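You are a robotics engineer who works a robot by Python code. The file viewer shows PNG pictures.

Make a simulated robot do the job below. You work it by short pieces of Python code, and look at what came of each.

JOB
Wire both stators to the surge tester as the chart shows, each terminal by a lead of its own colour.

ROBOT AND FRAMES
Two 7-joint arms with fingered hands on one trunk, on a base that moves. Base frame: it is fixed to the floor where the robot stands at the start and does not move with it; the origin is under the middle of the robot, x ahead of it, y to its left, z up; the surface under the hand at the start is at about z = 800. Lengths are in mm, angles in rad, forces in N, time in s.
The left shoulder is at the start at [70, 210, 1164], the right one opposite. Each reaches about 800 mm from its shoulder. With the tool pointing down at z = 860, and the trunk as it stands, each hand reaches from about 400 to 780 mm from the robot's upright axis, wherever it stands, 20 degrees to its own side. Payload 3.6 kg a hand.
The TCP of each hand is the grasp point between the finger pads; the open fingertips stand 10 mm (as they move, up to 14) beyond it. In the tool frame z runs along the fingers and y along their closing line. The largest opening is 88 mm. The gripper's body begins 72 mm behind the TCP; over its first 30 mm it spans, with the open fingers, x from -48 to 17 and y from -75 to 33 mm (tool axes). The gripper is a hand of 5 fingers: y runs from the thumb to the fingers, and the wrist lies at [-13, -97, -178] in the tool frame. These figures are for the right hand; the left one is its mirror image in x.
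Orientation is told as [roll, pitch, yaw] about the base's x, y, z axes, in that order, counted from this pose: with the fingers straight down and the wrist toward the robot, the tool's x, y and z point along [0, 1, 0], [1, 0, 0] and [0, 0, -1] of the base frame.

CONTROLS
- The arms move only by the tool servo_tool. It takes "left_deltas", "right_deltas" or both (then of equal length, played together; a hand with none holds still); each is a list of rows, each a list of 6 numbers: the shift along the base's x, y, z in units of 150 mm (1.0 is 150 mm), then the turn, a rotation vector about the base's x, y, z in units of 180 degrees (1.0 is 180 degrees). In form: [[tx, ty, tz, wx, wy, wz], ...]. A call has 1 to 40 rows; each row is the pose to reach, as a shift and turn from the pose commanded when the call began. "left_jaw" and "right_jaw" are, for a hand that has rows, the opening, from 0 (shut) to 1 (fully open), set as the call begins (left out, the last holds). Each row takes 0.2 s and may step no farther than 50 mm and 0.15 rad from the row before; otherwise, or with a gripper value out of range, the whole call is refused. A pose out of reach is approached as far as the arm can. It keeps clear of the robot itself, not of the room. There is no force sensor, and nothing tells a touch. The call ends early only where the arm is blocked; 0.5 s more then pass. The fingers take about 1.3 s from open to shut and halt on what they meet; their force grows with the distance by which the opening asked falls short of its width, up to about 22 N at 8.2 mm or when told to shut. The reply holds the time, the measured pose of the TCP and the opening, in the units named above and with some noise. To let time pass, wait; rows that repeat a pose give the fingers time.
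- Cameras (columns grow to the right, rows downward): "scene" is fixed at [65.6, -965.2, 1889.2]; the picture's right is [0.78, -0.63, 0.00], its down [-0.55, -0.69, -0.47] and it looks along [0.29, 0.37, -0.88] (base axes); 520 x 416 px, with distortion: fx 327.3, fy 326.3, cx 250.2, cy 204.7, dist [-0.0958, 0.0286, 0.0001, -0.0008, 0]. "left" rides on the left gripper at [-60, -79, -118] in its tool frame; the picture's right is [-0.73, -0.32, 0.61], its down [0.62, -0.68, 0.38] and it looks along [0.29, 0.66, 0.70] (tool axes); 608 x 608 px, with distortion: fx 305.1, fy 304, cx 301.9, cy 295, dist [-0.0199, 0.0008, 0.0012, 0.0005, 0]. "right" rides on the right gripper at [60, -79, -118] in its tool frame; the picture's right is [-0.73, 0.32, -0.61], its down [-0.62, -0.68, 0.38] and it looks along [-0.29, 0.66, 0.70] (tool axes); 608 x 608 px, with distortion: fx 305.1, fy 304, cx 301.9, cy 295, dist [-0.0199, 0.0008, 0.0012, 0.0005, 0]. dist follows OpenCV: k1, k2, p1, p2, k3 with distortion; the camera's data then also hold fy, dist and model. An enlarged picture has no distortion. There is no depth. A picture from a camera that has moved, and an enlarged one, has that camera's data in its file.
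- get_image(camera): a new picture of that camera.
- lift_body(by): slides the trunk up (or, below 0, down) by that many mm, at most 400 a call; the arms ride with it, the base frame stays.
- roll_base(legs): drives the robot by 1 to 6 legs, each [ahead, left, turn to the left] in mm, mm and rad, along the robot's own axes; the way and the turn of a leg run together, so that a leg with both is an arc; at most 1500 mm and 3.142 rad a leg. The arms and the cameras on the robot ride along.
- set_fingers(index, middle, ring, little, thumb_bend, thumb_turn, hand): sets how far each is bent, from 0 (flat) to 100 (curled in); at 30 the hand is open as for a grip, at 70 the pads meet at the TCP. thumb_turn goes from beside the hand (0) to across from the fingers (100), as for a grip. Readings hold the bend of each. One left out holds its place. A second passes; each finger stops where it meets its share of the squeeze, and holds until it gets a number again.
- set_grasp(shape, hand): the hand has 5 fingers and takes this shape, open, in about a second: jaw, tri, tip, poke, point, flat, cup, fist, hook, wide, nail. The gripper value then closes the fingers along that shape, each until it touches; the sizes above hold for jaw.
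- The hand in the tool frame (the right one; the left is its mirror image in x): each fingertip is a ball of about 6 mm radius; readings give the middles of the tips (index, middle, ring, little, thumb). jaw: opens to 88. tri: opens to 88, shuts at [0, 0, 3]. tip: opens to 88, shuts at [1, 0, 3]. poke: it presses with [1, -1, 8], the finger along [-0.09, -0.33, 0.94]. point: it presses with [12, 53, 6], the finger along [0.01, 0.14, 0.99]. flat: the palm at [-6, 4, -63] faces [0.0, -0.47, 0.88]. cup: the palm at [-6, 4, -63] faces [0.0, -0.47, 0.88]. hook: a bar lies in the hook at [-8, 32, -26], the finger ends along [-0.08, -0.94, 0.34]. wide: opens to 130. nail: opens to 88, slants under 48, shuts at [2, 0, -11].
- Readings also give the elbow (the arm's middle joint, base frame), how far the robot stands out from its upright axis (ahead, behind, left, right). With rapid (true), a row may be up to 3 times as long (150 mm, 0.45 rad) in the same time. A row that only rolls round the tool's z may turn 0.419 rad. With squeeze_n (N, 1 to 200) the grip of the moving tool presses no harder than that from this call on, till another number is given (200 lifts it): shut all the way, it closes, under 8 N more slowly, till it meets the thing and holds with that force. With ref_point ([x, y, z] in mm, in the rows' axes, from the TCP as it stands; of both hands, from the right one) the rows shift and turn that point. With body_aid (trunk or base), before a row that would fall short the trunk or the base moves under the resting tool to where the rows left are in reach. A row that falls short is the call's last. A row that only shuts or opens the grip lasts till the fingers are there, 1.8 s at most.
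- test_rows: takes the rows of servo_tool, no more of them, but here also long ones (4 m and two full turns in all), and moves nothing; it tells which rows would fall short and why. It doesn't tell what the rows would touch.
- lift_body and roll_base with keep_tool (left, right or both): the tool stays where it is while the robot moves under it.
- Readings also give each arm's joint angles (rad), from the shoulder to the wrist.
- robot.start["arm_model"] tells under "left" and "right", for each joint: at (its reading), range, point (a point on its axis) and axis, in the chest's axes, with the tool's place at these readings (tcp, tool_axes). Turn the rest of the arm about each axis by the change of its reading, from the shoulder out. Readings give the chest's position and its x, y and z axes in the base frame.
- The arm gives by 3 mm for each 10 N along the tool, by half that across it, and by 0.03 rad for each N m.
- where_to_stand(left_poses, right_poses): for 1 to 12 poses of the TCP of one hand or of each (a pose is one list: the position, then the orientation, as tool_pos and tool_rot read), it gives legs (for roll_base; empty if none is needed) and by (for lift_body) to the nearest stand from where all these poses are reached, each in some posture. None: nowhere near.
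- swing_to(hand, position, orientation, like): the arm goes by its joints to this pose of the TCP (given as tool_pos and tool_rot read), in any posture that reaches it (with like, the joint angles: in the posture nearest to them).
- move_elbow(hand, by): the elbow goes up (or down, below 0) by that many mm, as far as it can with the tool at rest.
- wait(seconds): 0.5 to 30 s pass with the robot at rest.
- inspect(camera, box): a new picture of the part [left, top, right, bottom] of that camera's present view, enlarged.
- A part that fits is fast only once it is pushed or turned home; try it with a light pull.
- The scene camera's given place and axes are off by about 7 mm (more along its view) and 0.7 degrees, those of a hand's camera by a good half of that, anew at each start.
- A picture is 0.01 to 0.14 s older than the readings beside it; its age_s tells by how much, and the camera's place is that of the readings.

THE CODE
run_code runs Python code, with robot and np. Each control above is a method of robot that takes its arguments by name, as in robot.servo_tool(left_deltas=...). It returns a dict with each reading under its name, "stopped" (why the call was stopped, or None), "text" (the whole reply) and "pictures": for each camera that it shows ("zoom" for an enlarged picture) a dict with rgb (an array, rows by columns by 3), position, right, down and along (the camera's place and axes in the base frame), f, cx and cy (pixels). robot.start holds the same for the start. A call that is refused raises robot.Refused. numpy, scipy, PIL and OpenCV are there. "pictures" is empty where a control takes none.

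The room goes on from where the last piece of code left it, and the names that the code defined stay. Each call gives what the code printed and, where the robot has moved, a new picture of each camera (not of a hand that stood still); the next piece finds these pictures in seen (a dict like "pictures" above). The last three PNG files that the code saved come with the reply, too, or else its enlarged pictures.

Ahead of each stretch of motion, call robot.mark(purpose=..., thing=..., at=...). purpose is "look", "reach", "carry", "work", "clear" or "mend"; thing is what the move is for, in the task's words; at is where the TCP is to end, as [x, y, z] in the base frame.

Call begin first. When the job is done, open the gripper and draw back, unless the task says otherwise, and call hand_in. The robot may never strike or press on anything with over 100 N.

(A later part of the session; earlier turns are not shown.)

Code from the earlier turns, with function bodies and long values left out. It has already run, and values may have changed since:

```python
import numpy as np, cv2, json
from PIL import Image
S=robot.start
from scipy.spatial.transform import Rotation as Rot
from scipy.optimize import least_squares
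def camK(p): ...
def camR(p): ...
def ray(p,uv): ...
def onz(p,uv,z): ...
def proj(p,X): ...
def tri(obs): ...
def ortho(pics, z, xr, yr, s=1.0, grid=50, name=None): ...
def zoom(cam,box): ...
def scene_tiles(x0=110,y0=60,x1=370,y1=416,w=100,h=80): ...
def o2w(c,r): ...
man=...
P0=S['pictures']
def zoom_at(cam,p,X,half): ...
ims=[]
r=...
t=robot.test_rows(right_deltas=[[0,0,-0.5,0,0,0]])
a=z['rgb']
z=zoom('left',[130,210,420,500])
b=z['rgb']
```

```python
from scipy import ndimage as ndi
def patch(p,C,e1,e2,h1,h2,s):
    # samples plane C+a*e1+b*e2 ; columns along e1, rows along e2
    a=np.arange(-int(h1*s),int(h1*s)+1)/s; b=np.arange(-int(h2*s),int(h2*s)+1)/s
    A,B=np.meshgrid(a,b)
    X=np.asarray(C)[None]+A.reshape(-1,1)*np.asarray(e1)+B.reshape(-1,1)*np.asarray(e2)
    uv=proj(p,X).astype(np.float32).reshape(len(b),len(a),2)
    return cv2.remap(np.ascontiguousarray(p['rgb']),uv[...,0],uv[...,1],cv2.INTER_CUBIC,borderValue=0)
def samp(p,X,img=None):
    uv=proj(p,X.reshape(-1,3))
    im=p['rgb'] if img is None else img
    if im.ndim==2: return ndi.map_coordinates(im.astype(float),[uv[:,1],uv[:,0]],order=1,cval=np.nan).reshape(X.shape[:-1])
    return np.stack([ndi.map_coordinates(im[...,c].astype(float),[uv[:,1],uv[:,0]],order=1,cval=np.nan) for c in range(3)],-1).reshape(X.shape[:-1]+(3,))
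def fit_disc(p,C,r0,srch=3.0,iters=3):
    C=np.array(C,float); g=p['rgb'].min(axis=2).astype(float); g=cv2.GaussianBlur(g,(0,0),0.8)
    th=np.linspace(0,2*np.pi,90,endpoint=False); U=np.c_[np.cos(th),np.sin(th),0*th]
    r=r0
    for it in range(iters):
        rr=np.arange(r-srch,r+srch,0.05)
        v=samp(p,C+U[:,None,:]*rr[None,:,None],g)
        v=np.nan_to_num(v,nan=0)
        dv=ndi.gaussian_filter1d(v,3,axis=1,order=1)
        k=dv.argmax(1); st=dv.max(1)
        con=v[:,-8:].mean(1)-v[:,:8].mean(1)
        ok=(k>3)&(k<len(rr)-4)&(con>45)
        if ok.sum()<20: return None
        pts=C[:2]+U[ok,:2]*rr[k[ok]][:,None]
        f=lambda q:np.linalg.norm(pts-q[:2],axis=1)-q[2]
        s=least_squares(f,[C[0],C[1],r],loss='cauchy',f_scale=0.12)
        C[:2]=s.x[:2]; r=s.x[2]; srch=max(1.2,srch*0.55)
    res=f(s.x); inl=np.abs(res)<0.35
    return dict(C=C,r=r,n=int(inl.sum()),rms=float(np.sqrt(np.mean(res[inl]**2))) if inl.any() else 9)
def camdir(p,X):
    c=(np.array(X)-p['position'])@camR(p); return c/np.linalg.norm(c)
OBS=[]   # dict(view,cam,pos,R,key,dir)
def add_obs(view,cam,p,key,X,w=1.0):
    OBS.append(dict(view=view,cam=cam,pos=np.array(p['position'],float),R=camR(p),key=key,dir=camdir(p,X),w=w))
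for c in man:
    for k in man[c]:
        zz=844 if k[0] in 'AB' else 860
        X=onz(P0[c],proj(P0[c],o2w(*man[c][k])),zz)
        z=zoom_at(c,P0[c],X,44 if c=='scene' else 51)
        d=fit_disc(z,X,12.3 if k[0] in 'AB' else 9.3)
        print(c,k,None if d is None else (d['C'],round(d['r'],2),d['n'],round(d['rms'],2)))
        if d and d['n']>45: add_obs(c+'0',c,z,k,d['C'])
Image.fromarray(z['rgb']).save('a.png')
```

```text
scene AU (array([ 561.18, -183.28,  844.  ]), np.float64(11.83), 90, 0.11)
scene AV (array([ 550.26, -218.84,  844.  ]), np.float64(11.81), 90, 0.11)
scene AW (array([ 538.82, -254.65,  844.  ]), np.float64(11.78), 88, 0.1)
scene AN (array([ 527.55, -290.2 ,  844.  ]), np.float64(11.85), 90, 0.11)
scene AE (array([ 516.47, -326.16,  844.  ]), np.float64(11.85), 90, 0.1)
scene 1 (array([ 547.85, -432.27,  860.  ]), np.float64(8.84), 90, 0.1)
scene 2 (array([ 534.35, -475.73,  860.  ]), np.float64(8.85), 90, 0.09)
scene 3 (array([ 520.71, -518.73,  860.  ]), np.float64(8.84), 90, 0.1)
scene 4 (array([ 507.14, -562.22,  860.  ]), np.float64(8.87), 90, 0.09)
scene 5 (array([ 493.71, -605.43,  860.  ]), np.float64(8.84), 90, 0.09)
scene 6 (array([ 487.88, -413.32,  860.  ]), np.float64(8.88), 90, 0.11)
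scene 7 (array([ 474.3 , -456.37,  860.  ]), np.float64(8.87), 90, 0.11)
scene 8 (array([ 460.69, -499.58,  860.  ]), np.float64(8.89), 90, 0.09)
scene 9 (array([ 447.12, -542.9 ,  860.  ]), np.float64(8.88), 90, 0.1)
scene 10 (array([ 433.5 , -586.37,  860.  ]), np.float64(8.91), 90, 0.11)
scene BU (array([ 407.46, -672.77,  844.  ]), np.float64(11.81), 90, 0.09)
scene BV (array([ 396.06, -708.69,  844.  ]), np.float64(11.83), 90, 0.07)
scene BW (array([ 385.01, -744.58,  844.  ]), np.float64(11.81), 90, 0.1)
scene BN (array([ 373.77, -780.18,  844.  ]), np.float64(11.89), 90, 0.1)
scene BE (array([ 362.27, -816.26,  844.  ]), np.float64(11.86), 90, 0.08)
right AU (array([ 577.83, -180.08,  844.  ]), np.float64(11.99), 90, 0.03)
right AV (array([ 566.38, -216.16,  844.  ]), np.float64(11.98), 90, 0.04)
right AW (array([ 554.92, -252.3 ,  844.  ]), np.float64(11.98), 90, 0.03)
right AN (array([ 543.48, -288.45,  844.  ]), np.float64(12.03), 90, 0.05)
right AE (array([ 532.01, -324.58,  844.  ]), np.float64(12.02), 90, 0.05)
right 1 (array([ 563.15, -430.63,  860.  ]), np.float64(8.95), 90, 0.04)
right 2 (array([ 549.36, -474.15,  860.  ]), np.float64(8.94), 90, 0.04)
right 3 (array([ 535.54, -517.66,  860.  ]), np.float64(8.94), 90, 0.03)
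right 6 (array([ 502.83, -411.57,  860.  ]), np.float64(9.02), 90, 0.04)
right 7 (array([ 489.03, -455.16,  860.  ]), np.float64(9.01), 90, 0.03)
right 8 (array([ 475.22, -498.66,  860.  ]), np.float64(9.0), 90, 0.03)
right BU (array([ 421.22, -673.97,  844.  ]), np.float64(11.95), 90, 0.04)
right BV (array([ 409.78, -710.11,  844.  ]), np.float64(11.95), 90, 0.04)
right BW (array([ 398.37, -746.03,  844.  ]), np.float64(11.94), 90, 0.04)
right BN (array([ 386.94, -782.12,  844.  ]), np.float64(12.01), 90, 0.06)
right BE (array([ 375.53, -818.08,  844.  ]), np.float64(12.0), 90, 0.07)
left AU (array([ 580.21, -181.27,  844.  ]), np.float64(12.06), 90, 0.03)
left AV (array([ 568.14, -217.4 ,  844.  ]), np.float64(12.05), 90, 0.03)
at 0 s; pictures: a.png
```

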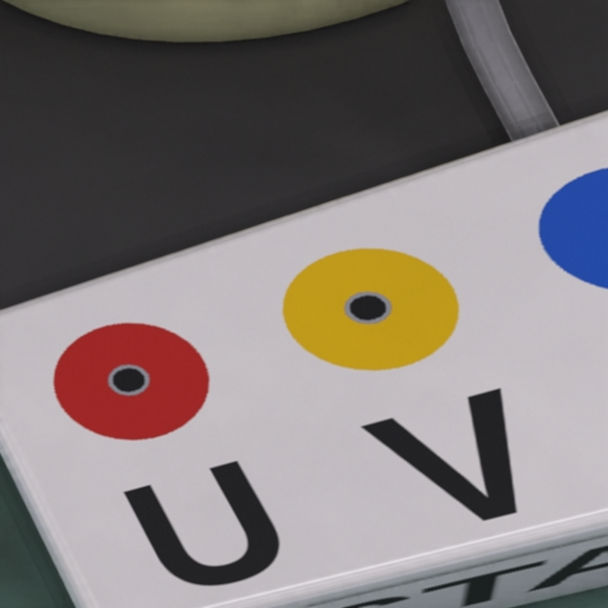

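```python
KEYS=['AU','AV','AW','AN','AE']+[str(i) for i in range(1,11)]+['BU','BV','BW','BN','BE']
def layout(q):
    psi=q[0]; ex=np.array([np.cos(psi),np.sin(psi),0]); ey=np.array([-np.sin(psi),np.cos(psi),0])
    L={}
    for i,c in enumerate('UVWNE'):
        L['A'+c]=np.array([q[1],q[2],q[3]])+ey*(2-i)*q[9]
        L['B'+c]=np.array([q[7],q[8],q[3]])+ey*(2-i)*q[9]
    for i in range(10):
        L[str(i+1)]=np.array([q[4],q[5],q[6]])+ey*(2-i%5)*q[10]-ex*(i//5)*q[11]
    return L
LQ=np.array([np.radians(-17.6),555,-252,844,535,-517,860,398,-746,38,45.7,63.3])
CAL={c:np.zeros(6) for c in ['scene','right','left']}
VIEWD={}
PTS={}
SIGV=[0.3,0.0007]
def BA(verbose=True,pitch=None):
    global LQ
    views=sorted({o['view'] for o in OBS if o['cam']!='scene'})
    fk_=sorted({o['key'] for o in OBS if o['key'] not in KEYS})
    cams=['scene','right','left']
    x0=np.concatenate([LQ]+[CAL[c] for c in cams]+[VIEWD.get(v,np.zeros(6)) for v in views]+[PTS[k] for k in fk_])
    n=len(OBS)
    ci=np.array([cams.index(o['cam']) for o in OBS]); vi=np.array([views.index(o['view']) if o['cam']!='scene' else -1 for o in OBS])
    ki=np.array([(KEYS+fk_).index(o['key']) for o in OBS])
    pos=np.array([o['pos'] for o in OBS]); R=np.array([o['R'] for o in OBS]); D=np.array([o['dir'] for o in OBS]); W=np.array([o['w'] for o in OBS])
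    sig=np.where(ci==0,0.15,0.08)/W
    def un(x):
        q=x[:12]; cal=x[12:30].reshape(3,6); vd=np.vstack([x[30:30+6*len(views)].reshape(-1,6),np.zeros((1,6))]); fp=x[30+6*len(views):].reshape(-1,3)
        return q,cal,vd,fp
    def raw(x):
        q,cal,vd,fp=un(x); L=layout(q); XX=np.vstack([np.array([L[k] for k in KEYS]),fp])[ki]
        c=cal[ci]+vd[vi]
        pc=np.einsum('nij,ni->nj',R,XX-pos)-c[:,:3]
        pc=Rot.from_rotvec(c[:,3:]).inv().apply(pc)
        e=pc-D*np.sum(pc*D,1)[:,None]
        return e
    def f(x):
        q,cal,vd,fp=un(x)
        r=[(raw(x)/sig[:,None]).ravel(),cal[0]/np.array([5,5,9,.008,.008,.008]),(cal[1:]/np.array([2.5,2.5,3.5,.005,.005,.005])).ravel(),(vd[:-1]/np.array([SIGV[0]]*3+[SIGV[1]]*3)).ravel()]
        if pitch: r.append([(q[9]-pitch)/0.01])
        return np.concatenate(r)
    s=least_squares(f,x0,x_scale='jac',loss='soft_l1',f_scale=3)
    q,cal,vd,fp=un(s.x); LQ=q.copy()
    for i,c in enumerate(cams): CAL[c]=cal[i].copy()
    for i,v in enumerate(views): VIEWD[v]=vd[i].copy()
    for i,k in enumerate(fk_): PTS[k]=fp[i].copy()
    SK.update(layout(q))
    if verbose:
        e=np.linalg.norm(raw(s.x),axis=1)
        cov=np.linalg.pinv(s.jac.T@s.jac); sd=np.sqrt(np.diag(cov))
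        print('psi',np.degrees(q[0]).round(2),q[1:],'sd',sd[1:12]); print('res rms',np.sqrt(np.mean(e**2)).round(3),'max',e.max().round(2))
        for i,c in enumerate(cams): print(c,cal[i,:3],cal[i,3:]*1000,'sd',sd[12+6*i:15+6*i],sd[15+6*i:18+6*i]*1000)
        if len(views): print('view rms',np.sqrt(np.mean(vd[:-1,:3]**2)).round(2),(np.sqrt(np.mean(vd[:-1,3:]**2))*1000).round(2))
    return s
SK={}
def cor(p,cam,view=None):
    c=CAL[cam]+(VIEWD.get(view,0) if view else 0); R=camR(p); q=dict(p)
    q['position']=np.array(p['position'],float)+R@c[:3]
    R2=R@Rot.from_rotvec(c[3:]).as_matrix()
    q['right'],q['down'],q['along']=R2.T
    return q
s=BA(); s=BA(pitch=38)

AM=S['arm_model']
def FK(hand,q,full=False):
    m=AM[hand]; R=np.eye(3); t=np.zeros(3); P=[];A=[]
    for i in range(7):
        a=np.array(m['axis'][i]); a/=np.linalg.norm(a); p=np.array(m['point'][i])
        P.append(R@p+t); A.append(R@a)
        Ri=Rot.from_rotvec(a*(q[i]-m['at'][i])).as_matrix()
        t=R@(p-Ri@p)+t; R=R@Ri
    T=np.array(m['tool_axes']).T; U,_,Vt=np.linalg.svd(T); T=U@Vt
    if full: return R@np.array(m['tcp'])+t,R@T,np.array(P),np.array(A)
    return R@np.array(m['tcp'])+t,R@T
R0=np.array([[0,1,0],[1,0,0],[0,0,-1.]]).T
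def rpy2R(r): return Rot.from_euler('xyz',r).as_matrix()@R0
def R2rpy(R): return Rot.from_matrix(R@R0.T).as_euler('xyz')
p,R,P,A=FK('right',np.zeros(7),True); print(p,R,P,A,sep='\n')
```

```text
psi -17.85 [ 555.06 -253.84  847.14  535.43 -518.84  861.94  396.69 -745.33   37.73   45.67   63.44] sd [2.89 2.07 3.82 2.8  2.55 3.74 2.66 3.71 0.28 0.33 0.47]
res rms 0.089 max 0.21
scene [ 1.95 -2.   -2.79] [5.68 7.27 3.4 ] sd [3.55 3.26 6.77] [1.46 2.46 3.29]
right [-0.49 -0.62 -1.14] [-1.34  5.58  3.19] sd [2.   1.94 2.35] [2.56 2.29 2.33]
left [ 1.26  0.07 -0.06] [-4.1   1.   -6.33] sd [2.1  2.09 2.64] [4.52 4.61 3.74]
view rms 0.01 0.08
psi -17.87 [ 556.83 -253.5   844.08  536.95 -520.39  858.99  397.14 -748.44   38.     46.     63.9 ] sd [2.26 2.04 2.19 2.33 2.01 2.2  2.63 1.95 0.01 0.04 0.1 ]
res rms 0.09 max 0.21
scene [ 3.12  0.08 -8.99] [5.6  7.55 3.72] sd [3.38 2.46 2.53] [1.45 2.45 3.27]
right [-0.7  -0.34 -1.1 ] [-1.59  5.72  3.45] sd [2.   1.91 2.36] [2.54 2.28 2.32]
left [0.52 0.19 0.79] [-4.11 -0.37 -5.92] sd [1.94 2.09 2.5 ] [4.51 4.37 3.68]
view rms 0.01 0.08
[  39.68 -197.02 -797.79]
[[-0.   0.8 -0.6]
 [ 1.  -0.  -0. ]
 [-0.  -0.6 -0.8]]
[[  67.8  -140.7     0.5 ]
 [  67.8  -208.6     0.6 ]
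 [  67.99 -208.69  -91.47]
 [  97.5  -209.02 -306.12]
 [  68.57 -209.07 -399.32]
 [  68.98 -209.36 -597.37]
 [  69.07 -209.45 -652.33]]
[[ 0. -1.  0.]
 [-1. -0. -0.]
 [ 0. -0. -1.]
 [ 0. -1.  0.]
 [ 0. -0. -1.]
 [ 0. -1.  0.]
 [ 0. -0. -1.]]
at 0 s; pictures: none, as the robot has not moved
```

```python
def ruler(im,s,h1,h2,step=5):
    im=im.copy(); H,W=im.shape[:2]
    for a in range(-int(h1//step)*step,int(h1)+1,step):
        c=int(round(W//2+a*s)); cv2.line(im,(c,0),(c,8),(255,255,0),1); cv2.putText(im,str(a),(c-8,20),0,0.35,(255,255,0),1)
    for b in range(-int(h2//step)*step,int(h2)+1,step):
        r=int(round(H//2+b*s)); cv2.line(im,(0,r),(8,r),(255,255,0),1); cv2.putText(im,str(b),(10,r+4),0,0.35,(255,255,0),1)
    return im
ims=[]
for c,X,ang in [('right',[311,-337,806],73),('right',[349,-352,806],77),('left',[507,-88,806],76),('left',[600,-128,806],195)]:
    z=cor(zoom_at(c,cor(P0[c],c),X,51),c)
    d=np.array([np.cos(np.radians(ang)),np.sin(np.radians(ang)),0]); v=np.array(X)-z['position']; n=np.cross(v,d); n/=np.linalg.norm(n)
    ims.append(ruler(patch(z,X,d,n,45,12,14),14,45,12))
Image.fromarray(np.vstack(ims)).save('a.png')
```

```text
at 0 s; pictures: a.png
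```

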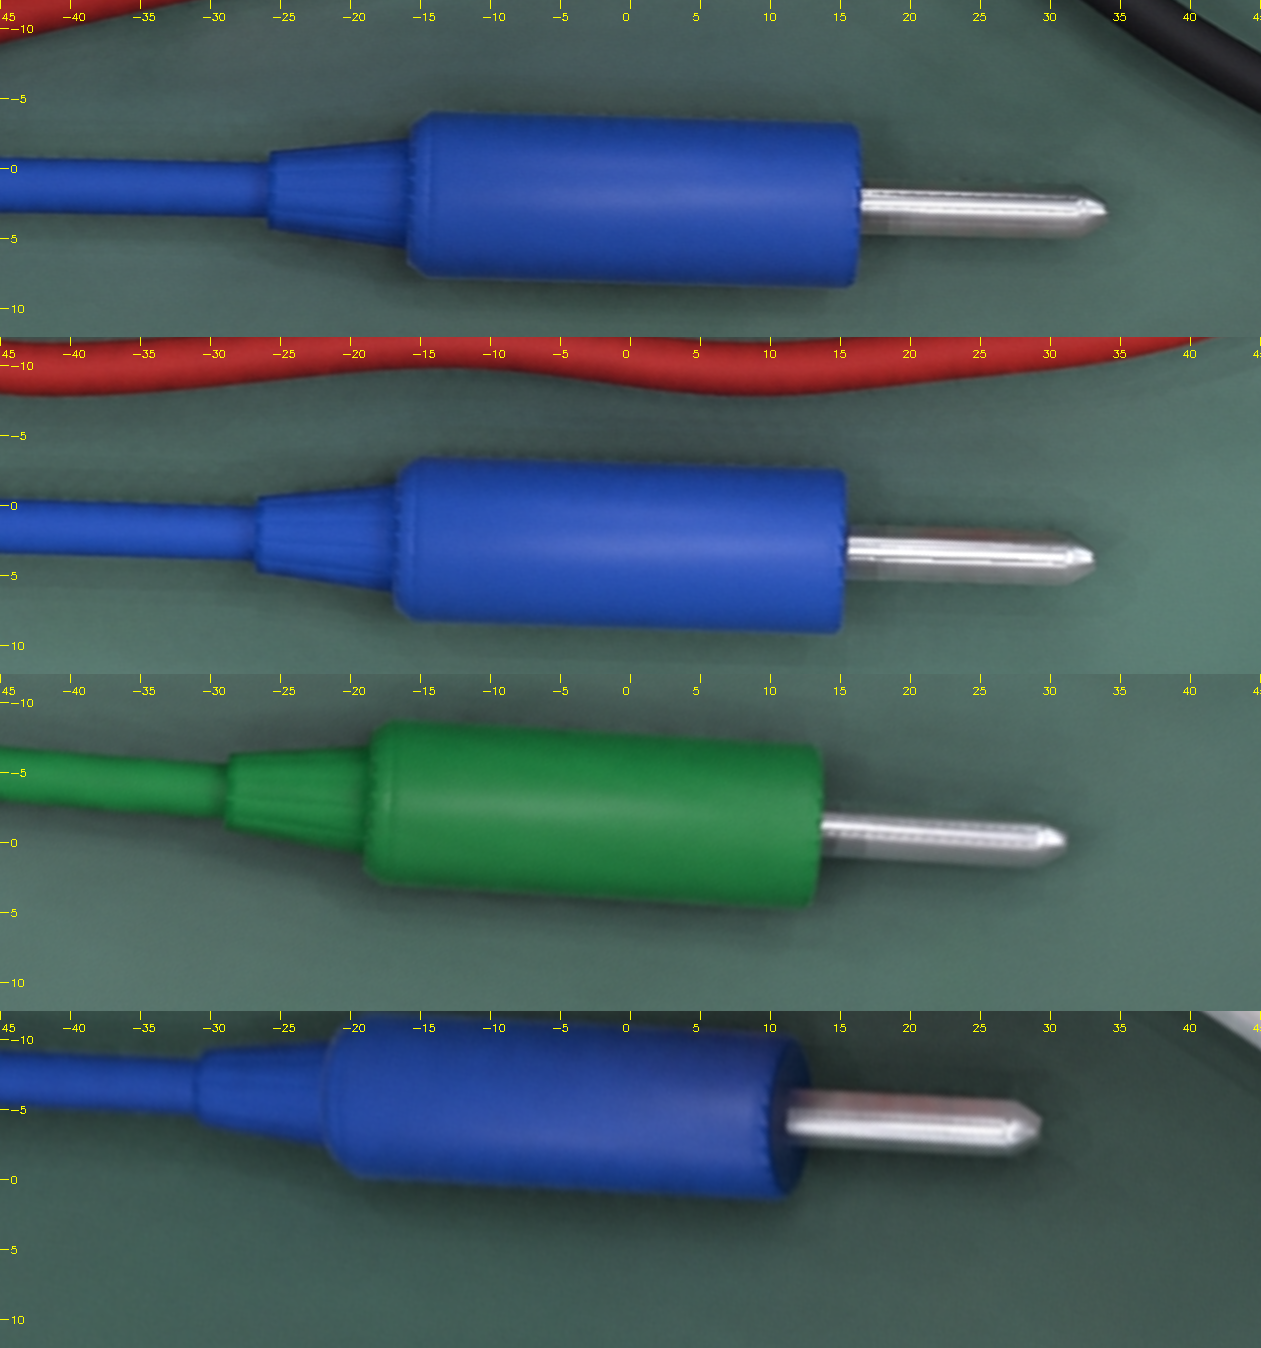

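```python
robot.mark(purpose='reach',thing='blue lead plug',at=[349,-352,806])
r=robot.set_grasp(shape='tip',hand='right')
print(r['text'])
LAST=r
```

```text
time_s: 0.9
left_tool_pos: [532.8, -45.3, 1121.6]
left_tool_rot: [0.002, 0.003, 0.0]
left_gripper_width: 87.9
left_shape: jaw
left_bend: [30.0, 30.0, 30.0, 30.0, 30.0, 97.0]
left_fingertips: [[-5.5, 49.4, 1.7], [8.7, 49.8, 3.2], [22.5, 50.8, 0.2], [36.0, 48.2, -16.2], [-0.2, -49.6, 1.3]]
left_joint angles: [2.037, 0.213, -1.698, 1.6, 1.388, -1.412, 1.414]
left_elbow: [346.0, 247.1, 1299.3]
right_tool_pos: [355.4, -382.1, 1120.4]
right_tool_rot: [0.002, 0.003, 0.0]
right_gripper_width: 86.0
right_shape: tip
right_bend: [31.0, 90.0, 92.0, 93.0, 33.0, 97.0]
right_fingertips: [[1.0, 47.5, 1.5], [-8.4, -3.7, -35.5], [-20.7, -6.9, -42.9], [-31.6, -7.6, -47.3], [-0.3, -49.7, 0.4]]
right_joint angles: [0.696, 2.258, -0.51, 2.314, 1.906, -0.833, 0.41]
right_elbow: [-29.1, -457.2, 1321.4]
trunk travel left (down, up): [-700.0, 240.0]
robot x, y, heading: [1.6, 0.9, -0.005]
stands out: [597.0, 267.0, 304.0, 532.0]
chest position: [1.1, -2.2, 1164.5]
chest axes: [[1.0, 0.0, -0.0019], [0.0, 1.0, 0.0014], [0.0019, -0.0014, 1.0]]
at 1 s; pictures: scene
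```

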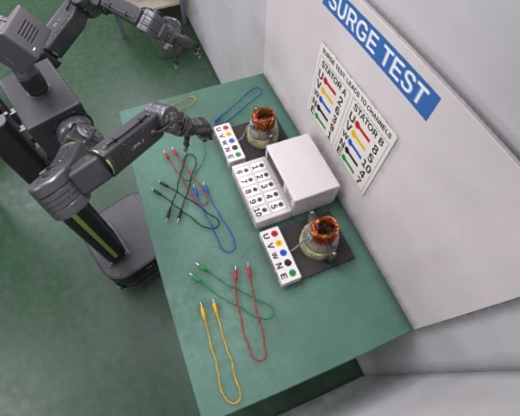

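```python
p=robot.get_image(camera='right')['pictures']['right']; print(p['position'],p['right']*100,p['along']*100)
z=zoom('right',[200,200,500,500]); a=z['rgb']
z=zoom('scene',[165,100,230,152]); b=cv2.resize(z['rgb'],(760,608),interpolation=cv2.INTER_CUBIC)
Image.fromarray(np.hstack([a,b])).save('a.png')
```

```text
[ 276.7 -322.5 1237.6] [ 32.44 -72.68  60.54] [ 65.65 -28.79 -69.72]
at 1 s; pictures: a.png
```

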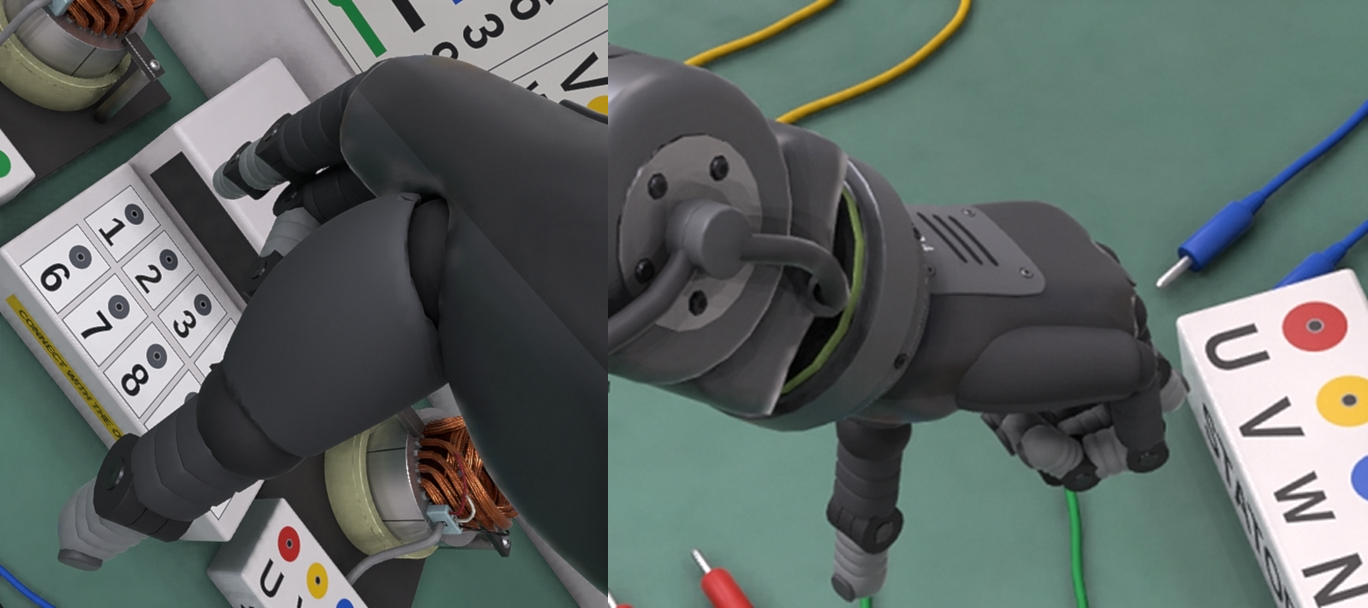

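```python
PSI=LQ[0]; EX=np.array([np.cos(PSI),np.sin(PSI),0]); EY=np.array([-np.sin(PSI),np.cos(PSI),0]); EZ=np.array([0,0,1.])
O3=np.array([SK['3'][0],SK['3'][1],0])
def T2B(X,Y,z=0): return O3+X*EX+Y*EY+z*EZ
def B2T(p):
    p=np.array(p,float); d=p-O3 if p.shape[-1]==3 else None
    return np.stack([d@EX,d@EY,p[...,2]],-1)
def hdir(deg): return np.cos(np.radians(deg))*EX+np.sin(np.radians(deg))*EY
SG={'right':1,'left':-1}
def Rpick(hand,ang,a=33):
    d=hdir(ang); a=np.radians(a); z=np.sin(a)*d-np.cos(a)*EZ; x=SG[hand]*(np.cos(a)*d+np.sin(a)*EZ)
    return np.c_[x,np.cross(z,x),z]
def Rins(hand,h,a=33):
    hh=hdir(h); a=np.radians(a); z=np.cos(a)*hh-np.sin(a)*EZ; x=SG[hand]*(-np.sin(a)*hh-np.cos(a)*EZ)
    return np.c_[x,np.cross(z,x),z]
def rv(R): return Rot.from_matrix(R).as_rotvec()
def rm(v): return Rot.from_rotvec(v).as_matrix()
Z0={h:FK(h,np.zeros(7),True) for h in SG}
def rodr(a,t):
    K=np.array([[0,-a[2],a[1]],[a[2],0,-a[0]],[-a[1],a[0],0]]); return np.eye(3)+np.sin(t)*K+(1-np.cos(t))*K@K
def FKf(hand,q):
    p0,R0_,P,A=Z0[hand]; R=np.eye(3); t=np.zeros(3); PP=np.zeros((7,3)); AA=np.zeros((7,3))
    for i in range(7):
        PP[i]=R@P[i]+t; AA[i]=R@A[i]; Ri=rodr(A[i],q[i]); t=R@(P[i]-Ri@P[i])+t; R=R@Ri
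    return R@p0+t,R@R0_,PP,AA
RNG=np.array(AM['right']['range']); MID=RNG.mean(1); HALF=(RNG[:,1]-RNG[:,0])/2
def IK(hand,p,R,q0,it=60,null=0.15):
    q=np.array(q0,float)
    for k in range(it):
        pp,RR,P,A=FKf(hand,q); e=np.r_[(p-pp)/300,rv(R@RR.T)]
        J=np.vstack([np.cross(A,pp-P).T/300,A.T]); Ji=J.T@np.linalg.inv(J@J.T+1e-3*np.eye(6))
        m=np.minimum(q-RNG[:,0],RNG[:,1]-q); g=-np.sign(q-MID)*np.exp(-m/0.25)
        dq=Ji@e+(null*3*(np.eye(7)-np.linalg.pinv(J)@J)@g if k<it-10 else 0)
        dq*=min(1,0.4/(np.abs(dq).max()+1e-9)); q=np.clip(q+dq,RNG[:,0],RNG[:,1])
    pp,RR,P,A=FKf(hand,q); err=np.linalg.norm(p-pp)+100*np.linalg.norm(rv(R@RR.T))
    return q,err,np.minimum(q-RNG[:,0],RNG[:,1]-q).min(),P
def tochest(stand,p,R):
    c=T2B(stand[0],stand[1],stand[3]); Rc=rm([0,0,PSI+np.radians(stand[2])]); return Rc.T@(p-c),Rc.T@R
print('robot in table frame',B2T([0,0,1164]))
poses={'blue2':(T2B(-230,105,812),Rpick('right',93)),'blk1':(T2B(-415,155,812),Rpick('right',122)),'redB':(T2B(-194,-262,812),Rpick('right',73)),'yelB':(T2B(-382,-339,812),Rpick('right',90)),
'grnB':(T2B(-375,-225,812),Rpick('right',120)),'redA':(T2B(-330,315,812),Rpick('right',105)),'grnA':(T2B(-161,402,812),Rpick('right',92)),
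'10':(SK['10']+20*EZ,Rins('right',-45)),'5':(SK['5']+20*EZ,Rins('right',-60)),'3':(SK['3']+20*EZ,Rins('right',0)),'BE':(SK['BE']+20*EZ,Rins('right',-10)),'BU':(SK['BU']+20*EZ,Rins('right',0)),'AU':(SK['AU']+20*EZ,Rins('right',-10)),'AE':(SK['AE']+20*EZ,Rins('right',0))}
q0=np.array(LAST['right_joint angles'])
for stand in [(-671,330,18,1164),(-700,150,0,1164),(-720,100,0,1100),(-720,300,0,1100)]:
    print(stand)
    for k,(p,R) in poses.items():
        q,err,m,P=IK('right',*tochest(stand,p,R),[0.5,0.8,-0.3,1.5,1.0,0,0.4])
        print('  %-6s err %5.1f margin %.2f'%(k,err,m),q,'elbow z',round(P[3,2]+stand[3]))
```

```text
robot in table frame [-670.76  330.45 1164.  ]
(-671, 330, 18, 1164)
  blue2  err   0.0 margin 0.40 [-0.7   0.67  0.49  2.12  1.17 -0.81  0.32] elbow z 971
  blk1   err   0.0 margin 0.12 [-1.03  0.32  0.58  2.4   1.42 -1.11 -0.38] elbow z 995
  redB   err   0.0 margin 0.46 [-0.7   1.17  0.49  0.75 -0.68  0.94  2.43] elbow z 1065
  yelB   err  39.5 margin 0.00 [-0.59  1.18 -0.18  0.07 -0.08  1.41  1.87] elbow z 1048
  grnB   err  43.9 margin 0.00 [-0.2   1.57 -1.52  0.76  0.63  1.41  1.24] elbow z 1135
  redA   err   0.0 margin 0.07 [-0.37  0.87 -0.43  2.45  0.23 -0.84  1.22] elbow z 962
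  grnA   err   0.0 margin 0.41 [ 0.37  0.64 -0.79  1.96  0.27 -1.01  1.44] elbow z 931
  10     err   0.0 margin 0.64 [-0.51  0.94  0.46  1.81  0.45 -0.54 -0.57] elbow z 1002
  5      err   0.0 margin 0.68 [ 0.07  1.27 -0.35  1.6   0.08 -0.74  0.25] elbow z 1068
  3      err   0.0 margin 0.93 [ 0.71  1.44 -1.19  1.35 -0.04  0.48  0.18] elbow z 1122
  BE     err  92.6 margin 0.00 [ 0.74  1.19 -0.28  0.03 -0.94  1.41  0.2 ] elbow z 1094
  BU     err   0.0 margin 0.28 [ 0.42  1.42 -1.08  0.7   0.16  1.13 -0.02] elbow z 1105
  AU     err   0.0 margin 0.60 [ 0.47  0.74 -0.8   1.91  0.08 -0.79 -0.33] elbow z 959
  AE     err   0.0 margin 0.61 [ 0.41  1.31 -0.89  1.91  0.29 -0.18 -0.26] elbow z 1079
(-700, 150, 0, 1164)
  blue2  err   0.0 margin 0.54 [ 0.5   0.71 -0.98  1.97  0.49 -0.85  1.24] elbow z 954
  blk1   err   0.0 margin 0.20 [ 0.37  0.81 -1.17  2.32  0.54 -0.82  0.97] elbow z 954
  redB   err   0.0 margin 0.91 [ 0.06  1.18 -0.34  1.54  1.53 -0.5   0.37] elbow z 1042
  yelB   err   0.0 margin 0.73 [-0.09  1.77 -1.01  1.56  0.46  0.68  1.56] elbow z 1201
  grnB   err   0.0 margin 0.69 [ 0.21  1.62 -0.99  1.71 -0.38  0.72  1.99] elbow z 1159
  redA   err   0.0 margin 0.35 [ 0.62  0.22 -1.34  1.88  0.2  -1.06  1.46] elbow z 920
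  grnA   err   0.0 margin 0.19 [ 1.03 -0.21 -1.51  0.97  0.44 -0.75  1.67] elbow z 1015
  10     err   0.0 margin 0.48 [ 0.59  0.65 -0.77  1.71 -0.   -0.93 -0.21] elbow z 964
  5      err   0.0 margin 0.41 [ 0.71  0.32 -0.63  1.3  -0.24 -1.01 -0.21] elbow z 956
  3      err   0.0 margin 0.72 [ 1.37  0.65 -1.85  1.23 -0.27  0.12  0.57] elbow z 1106
  BE     err   0.0 margin 0.66 [ 1.04  1.04 -1.38  0.81 -0.27  0.75  0.29] elbow z 1079
  BU     err   0.0 margin 0.94 [ 1.07  1.05 -1.45  1.25 -0.39  0.48  0.41] elbow z 1083
  AU     err   0.0 margin 0.24 [ 1.07 -0.16 -1.46  0.95  0.09 -0.62 -0.06] elbow z 1026
  AE     err   0.0 margin 0.79 [ 1.09  0.39 -1.48  1.42  0.37 -0.42 -0.33] elbow z 1030
(-720, 100, 0, 1100)
  blue2  err   0.0 margin 0.49 [ 0.96  0.67 -1.34  1.98  0.55 -0.93  1.57] elbow z 959
  blk1   err   0.0 margin 0.16 [ 0.93  0.68 -1.53  2.35  0.54 -0.91  1.4 ] elbow z 949
  redB   err   0.0 margin 0.77 [ 0.22  1.23 -0.41  1.74  1.26 -0.62  0.77] elbow z 997
  yelB   err   0.0 margin 0.35 [-0.77  0.9   0.77  1.85  1.77 -1.06 -0.18] elbow z 961
  grnB   err   0.0 margin 0.57 [-0.18  1.8  -0.52  1.94 -0.3   0.59  2.11] elbow z 1151
  redA   err   0.0 margin 0.37 [ 1.14  0.08 -1.66  1.8   0.43 -1.05  1.88] elbow z 971
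  grnA   err  17.8 margin 0.00 [ 1.21 -0.4  -1.55  0.69  0.7  -0.72  1.57] elbow z 1006
  10     err   0.0 margin 0.31 [ 0.89  0.62 -1.    1.71  0.11 -1.11 -0.12] elbow z 947
  5      err   0.0 margin 0.27 [ 0.88  0.22 -0.69  1.26 -0.21 -1.14 -0.24] elbow z 925
  3      err   0.0 margin 0.50 [ 1.62  0.52 -2.06  1.23 -0.16  0.08  0.71] elbow z 1101
  BE     err   0.0 margin 0.84 [ 1.22  1.12 -1.47  1.1  -0.46  0.57  0.59] elbow z 1048
  BU     err   0.0 margin 0.95 [ 1.32  1.03 -1.62  1.39 -0.62  0.37  0.78] elbow z 1054
  AU     err   0.0 margin 0.02 [ 1.26 -0.38 -1.53  0.64  0.37 -0.55 -0.15] elbow z 1019
  AE     err   0.0 margin 0.65 [ 1.25  0.25 -1.51  1.34  0.54 -0.5  -0.37] elbow z 1007
(-720, 300, 0, 1100)
  blue2  err   0.0 margin 0.53 [ 0.51  1.12 -0.79  1.99  1.09 -0.7   0.86] elbow z 978
  blk1   err   0.0 margin 0.11 [ 0.07  1.36 -0.61  2.41  1.33 -0.58  0.42] elbow z 1023
  redB   err   0.0 margin 0.53 [ 0.56  1.21 -0.57  0.92  2.04 -0.88 -0.27] elbow z 1009
  yelB   err   0.0 margin 0.12 [ 0.22  1.47 -0.76  0.67 -0.31  1.3   2.1 ] elbow z 1057
  grnB   err   0.0 margin 0.09 [ 0.69  1.54 -1.21  1.1  -0.47  1.32  1.98] elbow z 1080
  redA   err   0.0 margin 0.26 [ 0.88  0.76 -1.39  2.25  0.51 -0.94  1.52] elbow z 952
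  grnA   err   0.0 margin 0.53 [ 1.09  0.3  -1.41  1.55  0.6  -0.88  1.56] elbow z 967
  10     err   0.0 margin 0.79 [ 0.98  1.07 -1.13  1.59  0.42 -0.62 -0.17] elbow z 1018
  5      err   0.0 margin 0.60 [ 1.03  0.75 -1.02  1.23  0.25 -0.82 -0.14] elbow z 991
  3      err   0.0 margin 0.83 [ 1.35  0.82 -1.58  0.98 -0.51  0.58  0.66] elbow z 1051
  BE     err  73.7 margin 0.00 [ 1.27  0.85 -1.41  0.03 -0.34  1.32  0.28] elbow z 1040
  BU     err   0.0 margin 0.29 [ 1.27  0.9  -1.52  0.45 -0.3   1.13  0.31] elbow z 1040
  AU     err   0.0 margin 0.72 [ 1.14  0.33 -1.37  1.47  0.36 -0.69 -0.27] elbow z 981
  AE     err   0.0 margin 0.57 [ 1.58  0.72 -2.    1.57  0.3  -0.1   0.13] elbow z 1091
at 1 s; pictures: none, as the robot has not moved
```

```python
from scipy.spatial.transform import Slerp
from scipy.interpolate import CubicSpline, PchipInterpolator
def pose(hand,r=None):
    r=r or LAST
    return np.array(r[hand+'_tool_pos'],float),rpy2R(r[hand+'_tool_rot'])
def path(p0,R0_,wps,v=40,w=0.125,ease=True,nmin=2):
    # smooth path through waypoints -> list of (p,R); v mm/row, w rad/row at most
    Ps=[np.array(p0,float)]+[np.array(a,float) for a,b in wps]; Rs=[R0_]+[b for a,b in wps]
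    s=[0]
    for i in range(1,len(Ps)):
        s.append(s[-1]+max(np.linalg.norm(Ps[i]-Ps[i-1])/v,np.linalg.norm(rv(Rs[i]@Rs[i-1].T))/w,1e-3))
    s=np.array(s); fp=PchipInterpolator(s,np.array(Ps)); fr=Slerp(s,Rot.from_matrix(np.array(Rs)))
    u=np.linspace(0,s[-1],400); pp=fp(u); rr=fr(u)
    dl=np.maximum(np.linalg.norm(np.diff(pp,axis=0),axis=1)/v,(rr[1:]*rr[:-1].inv()).magnitude()/w)+1e-9
    L=np.r_[0,np.cumsum(dl)]
    n=max(nmin,int(np.ceil(L[-1]+(1.5 if ease else 0))))
    wt=np.ones(n)
    if ease and n>=4: wt[0]=0.5; wt[-1]=0.3; wt[-2]=0.7
    t=np.cumsum(wt)/wt.sum()*L[-1]; uu=np.clip(np.interp(t,L,u),0,s[-1])
    return [(fp(x),fr(x).as_matrix()) for x in uu]
def rows(p0,R0_,pl): return [list(map(float,np.r_[(p-p0)/150,rv(R@R0_.T)/np.pi])) for p,R in pl]
CMD={}
def sync(hand): CMD[hand]=pose(hand)
LOG=[]
def brief(hand):
    p,R=pose(hand); e=p-CMD[hand][0]; er=rv(R@CMD[hand][1].T)
    print(hand,'t=%.1f'%LAST['time_s'],'T',B2T(p),'err(T)',np.array([e@EX,e@EY,e[2]]),'rot err mrad',er*1000,'w',LAST[hand+'_gripper_width'],'q',np.array(LAST[hand+'_joint angles']),'elb',B2T(LAST[hand+'_elbow']).round(),'STOP:'+str(LAST['stopped']) if LAST['stopped'] else '')
def run(pl,jaw=None,test=False,quiet=False,**kw):
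    # pl: {hand: list of (p,R)} absolute commanded poses
    global LAST
    n=max(len(v) for v in pl.values()); a={}
    for h,v in pl.items():
        v=list(v)+[v[-1]]*(n-len(v)); a[h+'_deltas']=rows(*CMD[h],v)
    if test:
        t=robot.test_rows(**a); print(n,'rows:',t['text'].split('\n')[0] if 'every row is in reach' in t else t['text']); return 'every row is in reach' in t
    if jaw:
        for h,j in jaw.items(): a[h+'_jaw']=float(j)
    r=robot.servo_tool(**a,**kw); LAST=r
    for h,v in pl.items():
        CMD[h]=v[-1]
        if not quiet: brief(h)
    if r['stopped']: print(r['text'])
    LOG.append({k:v for k,v in r.items() if k!='pictures'})
    return r
def go(hand,wps,jaw=None,v=40,w=0.125,test=False,ease=True,nmin=2,**kw):
    pl=path(*CMD[hand],wps,v,w,ease,nmin)
    return run({hand:pl},None if jaw is None else {hand:jaw/88},test,**kw)
tgt=T2B(-700,150)[:2]-np.array(LAST['robot x, y, heading'][:2]); th=PSI-LAST['robot x, y, heading'][2]
leg=(rm([0,0,-th/2])@np.r_[tgt,0])[:2]
print(leg,th)
robot.mark(purpose='reach',thing='blue lead plug',at=[349,-352,806])
LAST=robot.roll_base(legs=[[float(leg[0]),float(leg[1]),float(th)]])
print(LAST['text']); print(B2T(LAST['chest position']))
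```

```text
[ -58.8  -174.71] -0.3069770759372439
time_s: 3.2
left_tool_pos: [406.7, -373.8, 1122.1]
left_tool_rot: [0.0, 0.002, -0.316]
left_gripper_width: 87.9
left_shape: jaw
left_bend: [30.0, 30.0, 30.0, 30.0, 30.0, 97.0]
left_fingertips: [[-5.5, 49.4, 1.7], [8.7, 49.8, 3.2], [22.5, 50.8, 0.2], [36.0, 48.2, -16.2], [-0.2, -49.6, 1.3]]
left_joint angles: [2.035, 0.213, -1.7, 1.6, 1.386, -1.412, 1.414]
left_elbow: [318.9, -40.5, 1296.6]
right_tool_pos: [134.8, -638.8, 1120.6]
right_tool_rot: [0.0, 0.001, -0.315]
right_gripper_width: 86.0
right_shape: tip
right_bend: [31.0, 93.0, 95.0, 96.0, 30.0, 97.0]
right_fingertips: [[1.0, 47.5, 1.5], [-8.3, -3.3, -38.9], [-22.3, -6.0, -46.0], [-30.0, -7.5, -52.5], [-0.3, -49.7, 0.4]]
right_joint angles: [0.696, 2.258, -0.508, 2.314, 1.906, -0.833, 0.41]
right_elbow: [-256.7, -593.1, 1322.3]
trunk travel left (down, up): [-700.0, 240.0]
robot x, y, heading: [-84.4, -168.0, -0.314]
stands out: [598.0, 267.0, 305.0, 531.0]
chest position: [-83.0, -166.7, 1163.4]
chest axes: [[0.9506, -0.3104, -0.0023], [0.3104, 0.9506, 0.0007], [0.0019, -0.0013, 1.0]]
[-698.59  146.33 1163.4 ]
at 3 s; pictures: scene, right, left
```

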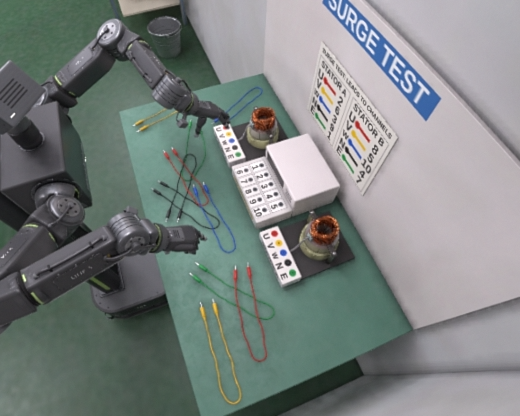

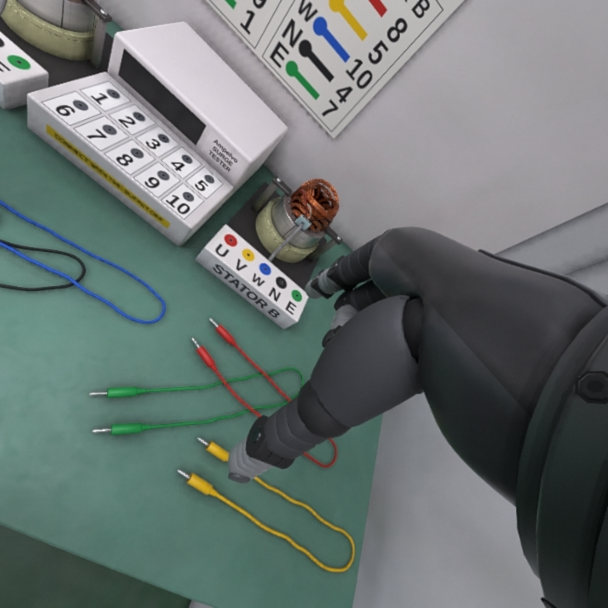

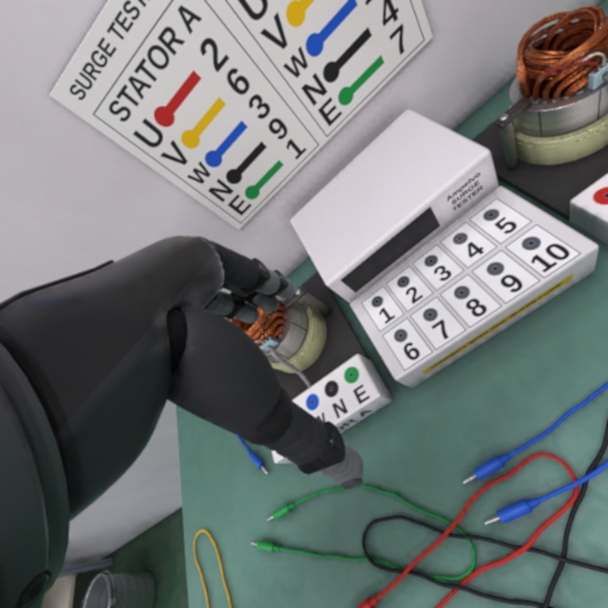

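```python
NV=[0]
def pic(cam): return robot.get_image(camera=cam)['pictures'][cam]
def survey(cam,p=None,keys=None,size=None,verbose=False,add=True):
    p=p or pic(cam); pc=cor(p,cam); h,w=p['rgb'].shape[:2]
    NV[0]+=1; view='%s%d'%(cam,NV[0]); todo=[]; out={}
    for k in (keys or KEYS):
        uv=proj(pc,SK[k]); v=SK[k]-pc['position']; D=np.linalg.norm(v); rad=13*p['f']/D*1.5
        if rad<uv[0]<w-rad and rad<uv[1]<h-rad and -v[2]/D>0.17 and v@pc['along']/D>0.55: todo.append((k,uv,rad))
    while todo:
        k,uv,rad=todo[0]; half=max(52,min(150,rad*3.2)); hy=half*h/w
        l=np.clip(uv[0]-half,0,w-2*half); t=np.clip(uv[1]-hy,0,h-2*hy); z=zoom(cam,[l,t,l+2*half,t+2*hy]); zc=cor(z,cam)
        rest=[]
        for i,(k2,uv2,rad2) in enumerate(todo):
            if i==0 or (l+rad2<uv2[0]<l+2*half-rad2 and t+rad2<uv2[1]<t+2*hy-rad2):
                r0=12 if k2[0] in 'AB' else 9
                d=fit_disc(zc,SK[k2],r0,srch=4.0,iters=4)
                if d and d['n']>=55 and abs(d['r']-r0)<0.45 and d['rms']<0.17:
                    out[k2]=d['C']-SK[k2]
                    if add: OBS.append(dict(view=view,cam=cam,pos=np.array(z['position'],float),R=camR(z),key=k2,dir=camdir(zc,d['C']),w=1.0 if d['n']>75 else 0.5))
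                    if verbose: print(k2,out[k2],round(d['r'],2),d['n'],round(d['rms'],2))
            else: rest.append((k2,uv2,rad2))
        todo=rest
    print(view,list(out),'mean off',np.mean(list(out.values()),0) if out else None)
    return view
survey('right'); survey('left'); s=BA(pitch=38)
def tortho(pics,z,xr,yr,s=1.0,grid=50,name=None):
    if isinstance(pics,dict): pics=[pics]
    H=int((xr[1]-xr[0])*s);W=int((yr[1]-yr[0])*s)
    yy,xx=np.meshgrid(yr[1]-np.arange(W)/s,xr[1]-np.arange(H)/s)
    X=O3+xx.reshape(-1,1)*EX+yy.reshape(-1,1)*EY+z*EZ
    out=np.zeros((H,W,3),np.uint8)
    for p in pics:
        uv=proj(p,X).astype(np.float32).reshape(H,W,2); h,w=p['rgb'].shape[:2]
        im=cv2.remap(np.ascontiguousarray(p['rgb']),uv[...,0],uv[...,1],cv2.INTER_CUBIC)
        m=(uv[...,0]>=1)&(uv[...,0]<w-2)&(uv[...,1]>=1)&(uv[...,1]<h-2); out[m]=im[m]
    if grid:
        ov=out.copy()
        for x in range(int(np.ceil(xr[0]/grid))*grid,int(xr[1]),grid):
            r=int(round((xr[1]-x)*s));cv2.line(ov,(0,r),(W,r),(255,255,255),1)
        for y in range(int(np.ceil(yr[0]/grid))*grid,int(yr[1]),grid):
            c=int(round((yr[1]-y)*s));cv2.line(ov,(c,0),(c,H),(255,255,255),1)
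        out=cv2.addWeighted(out,0.82,ov,0.18,0)
        for x in range(int(np.ceil(xr[0]/grid))*grid,int(xr[1]),grid): cv2.putText(out,str(x),(2,int(round((xr[1]-x)*s))-2),0,0.4,(255,255,0),1)
        for y in range(int(np.ceil(yr[0]/grid))*grid,int(yr[1]),grid): cv2.putText(out,str(y),(int(round((yr[1]-y)*s))+2,12),0,0.4,(255,255,0),1)
    if name: Image.fromarray(out).save(name)
    return out
def topview(name='top.png',z=805,xr=(-500,200),yr=(-660,660),s=1.1):
    T=[cor(t,'scene') for t in scene_tiles(110,70,340,416,100,80)]
    return tortho(T,z,xr,yr,s,name=name)
o=topview()
```

```text
right1 ['AE', '1', '2', '6', '7', '3', '4', '8', '9', '5', '10', 'BU', 'BV', 'BW', 'BN', 'BE'] mean off [0.12 1.92 0.  ]
left2 ['AW', 'AN', 'AE', '1', '2', '6', '3', '4', '8', '5', '7', '9', '10'] mean off [0.53 1.1  0.  ]
psi -18.02 [ 559.77 -254.75  844.27  539.18 -521.55  859.32  398.78 -749.31   38.     45.99   63.96] sd [1.29 1.81 2.1  1.51 1.79 2.11 1.77 1.61 0.01 0.03 0.07]
res rms 0.072 max 0.2
scene [ 2.02 -1.04 -9.46] [ 5.26 10.33  5.42] sd [2.52 2.33 2.29] [1.39 1.98 2.03]
right [-0.03 -1.4   0.75] [-2.09  8.58  4.84] sd [1.59 1.52 1.8 ] [1.42 1.3  1.36]
left [ 0.33 -0.57  2.89] [-0.01  0.84 -8.32] sd [1.71 1.43 1.94] [1.89 1.88 1.52]
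view rms 0.12 0.26
at 3 s; pictures: top.png
```

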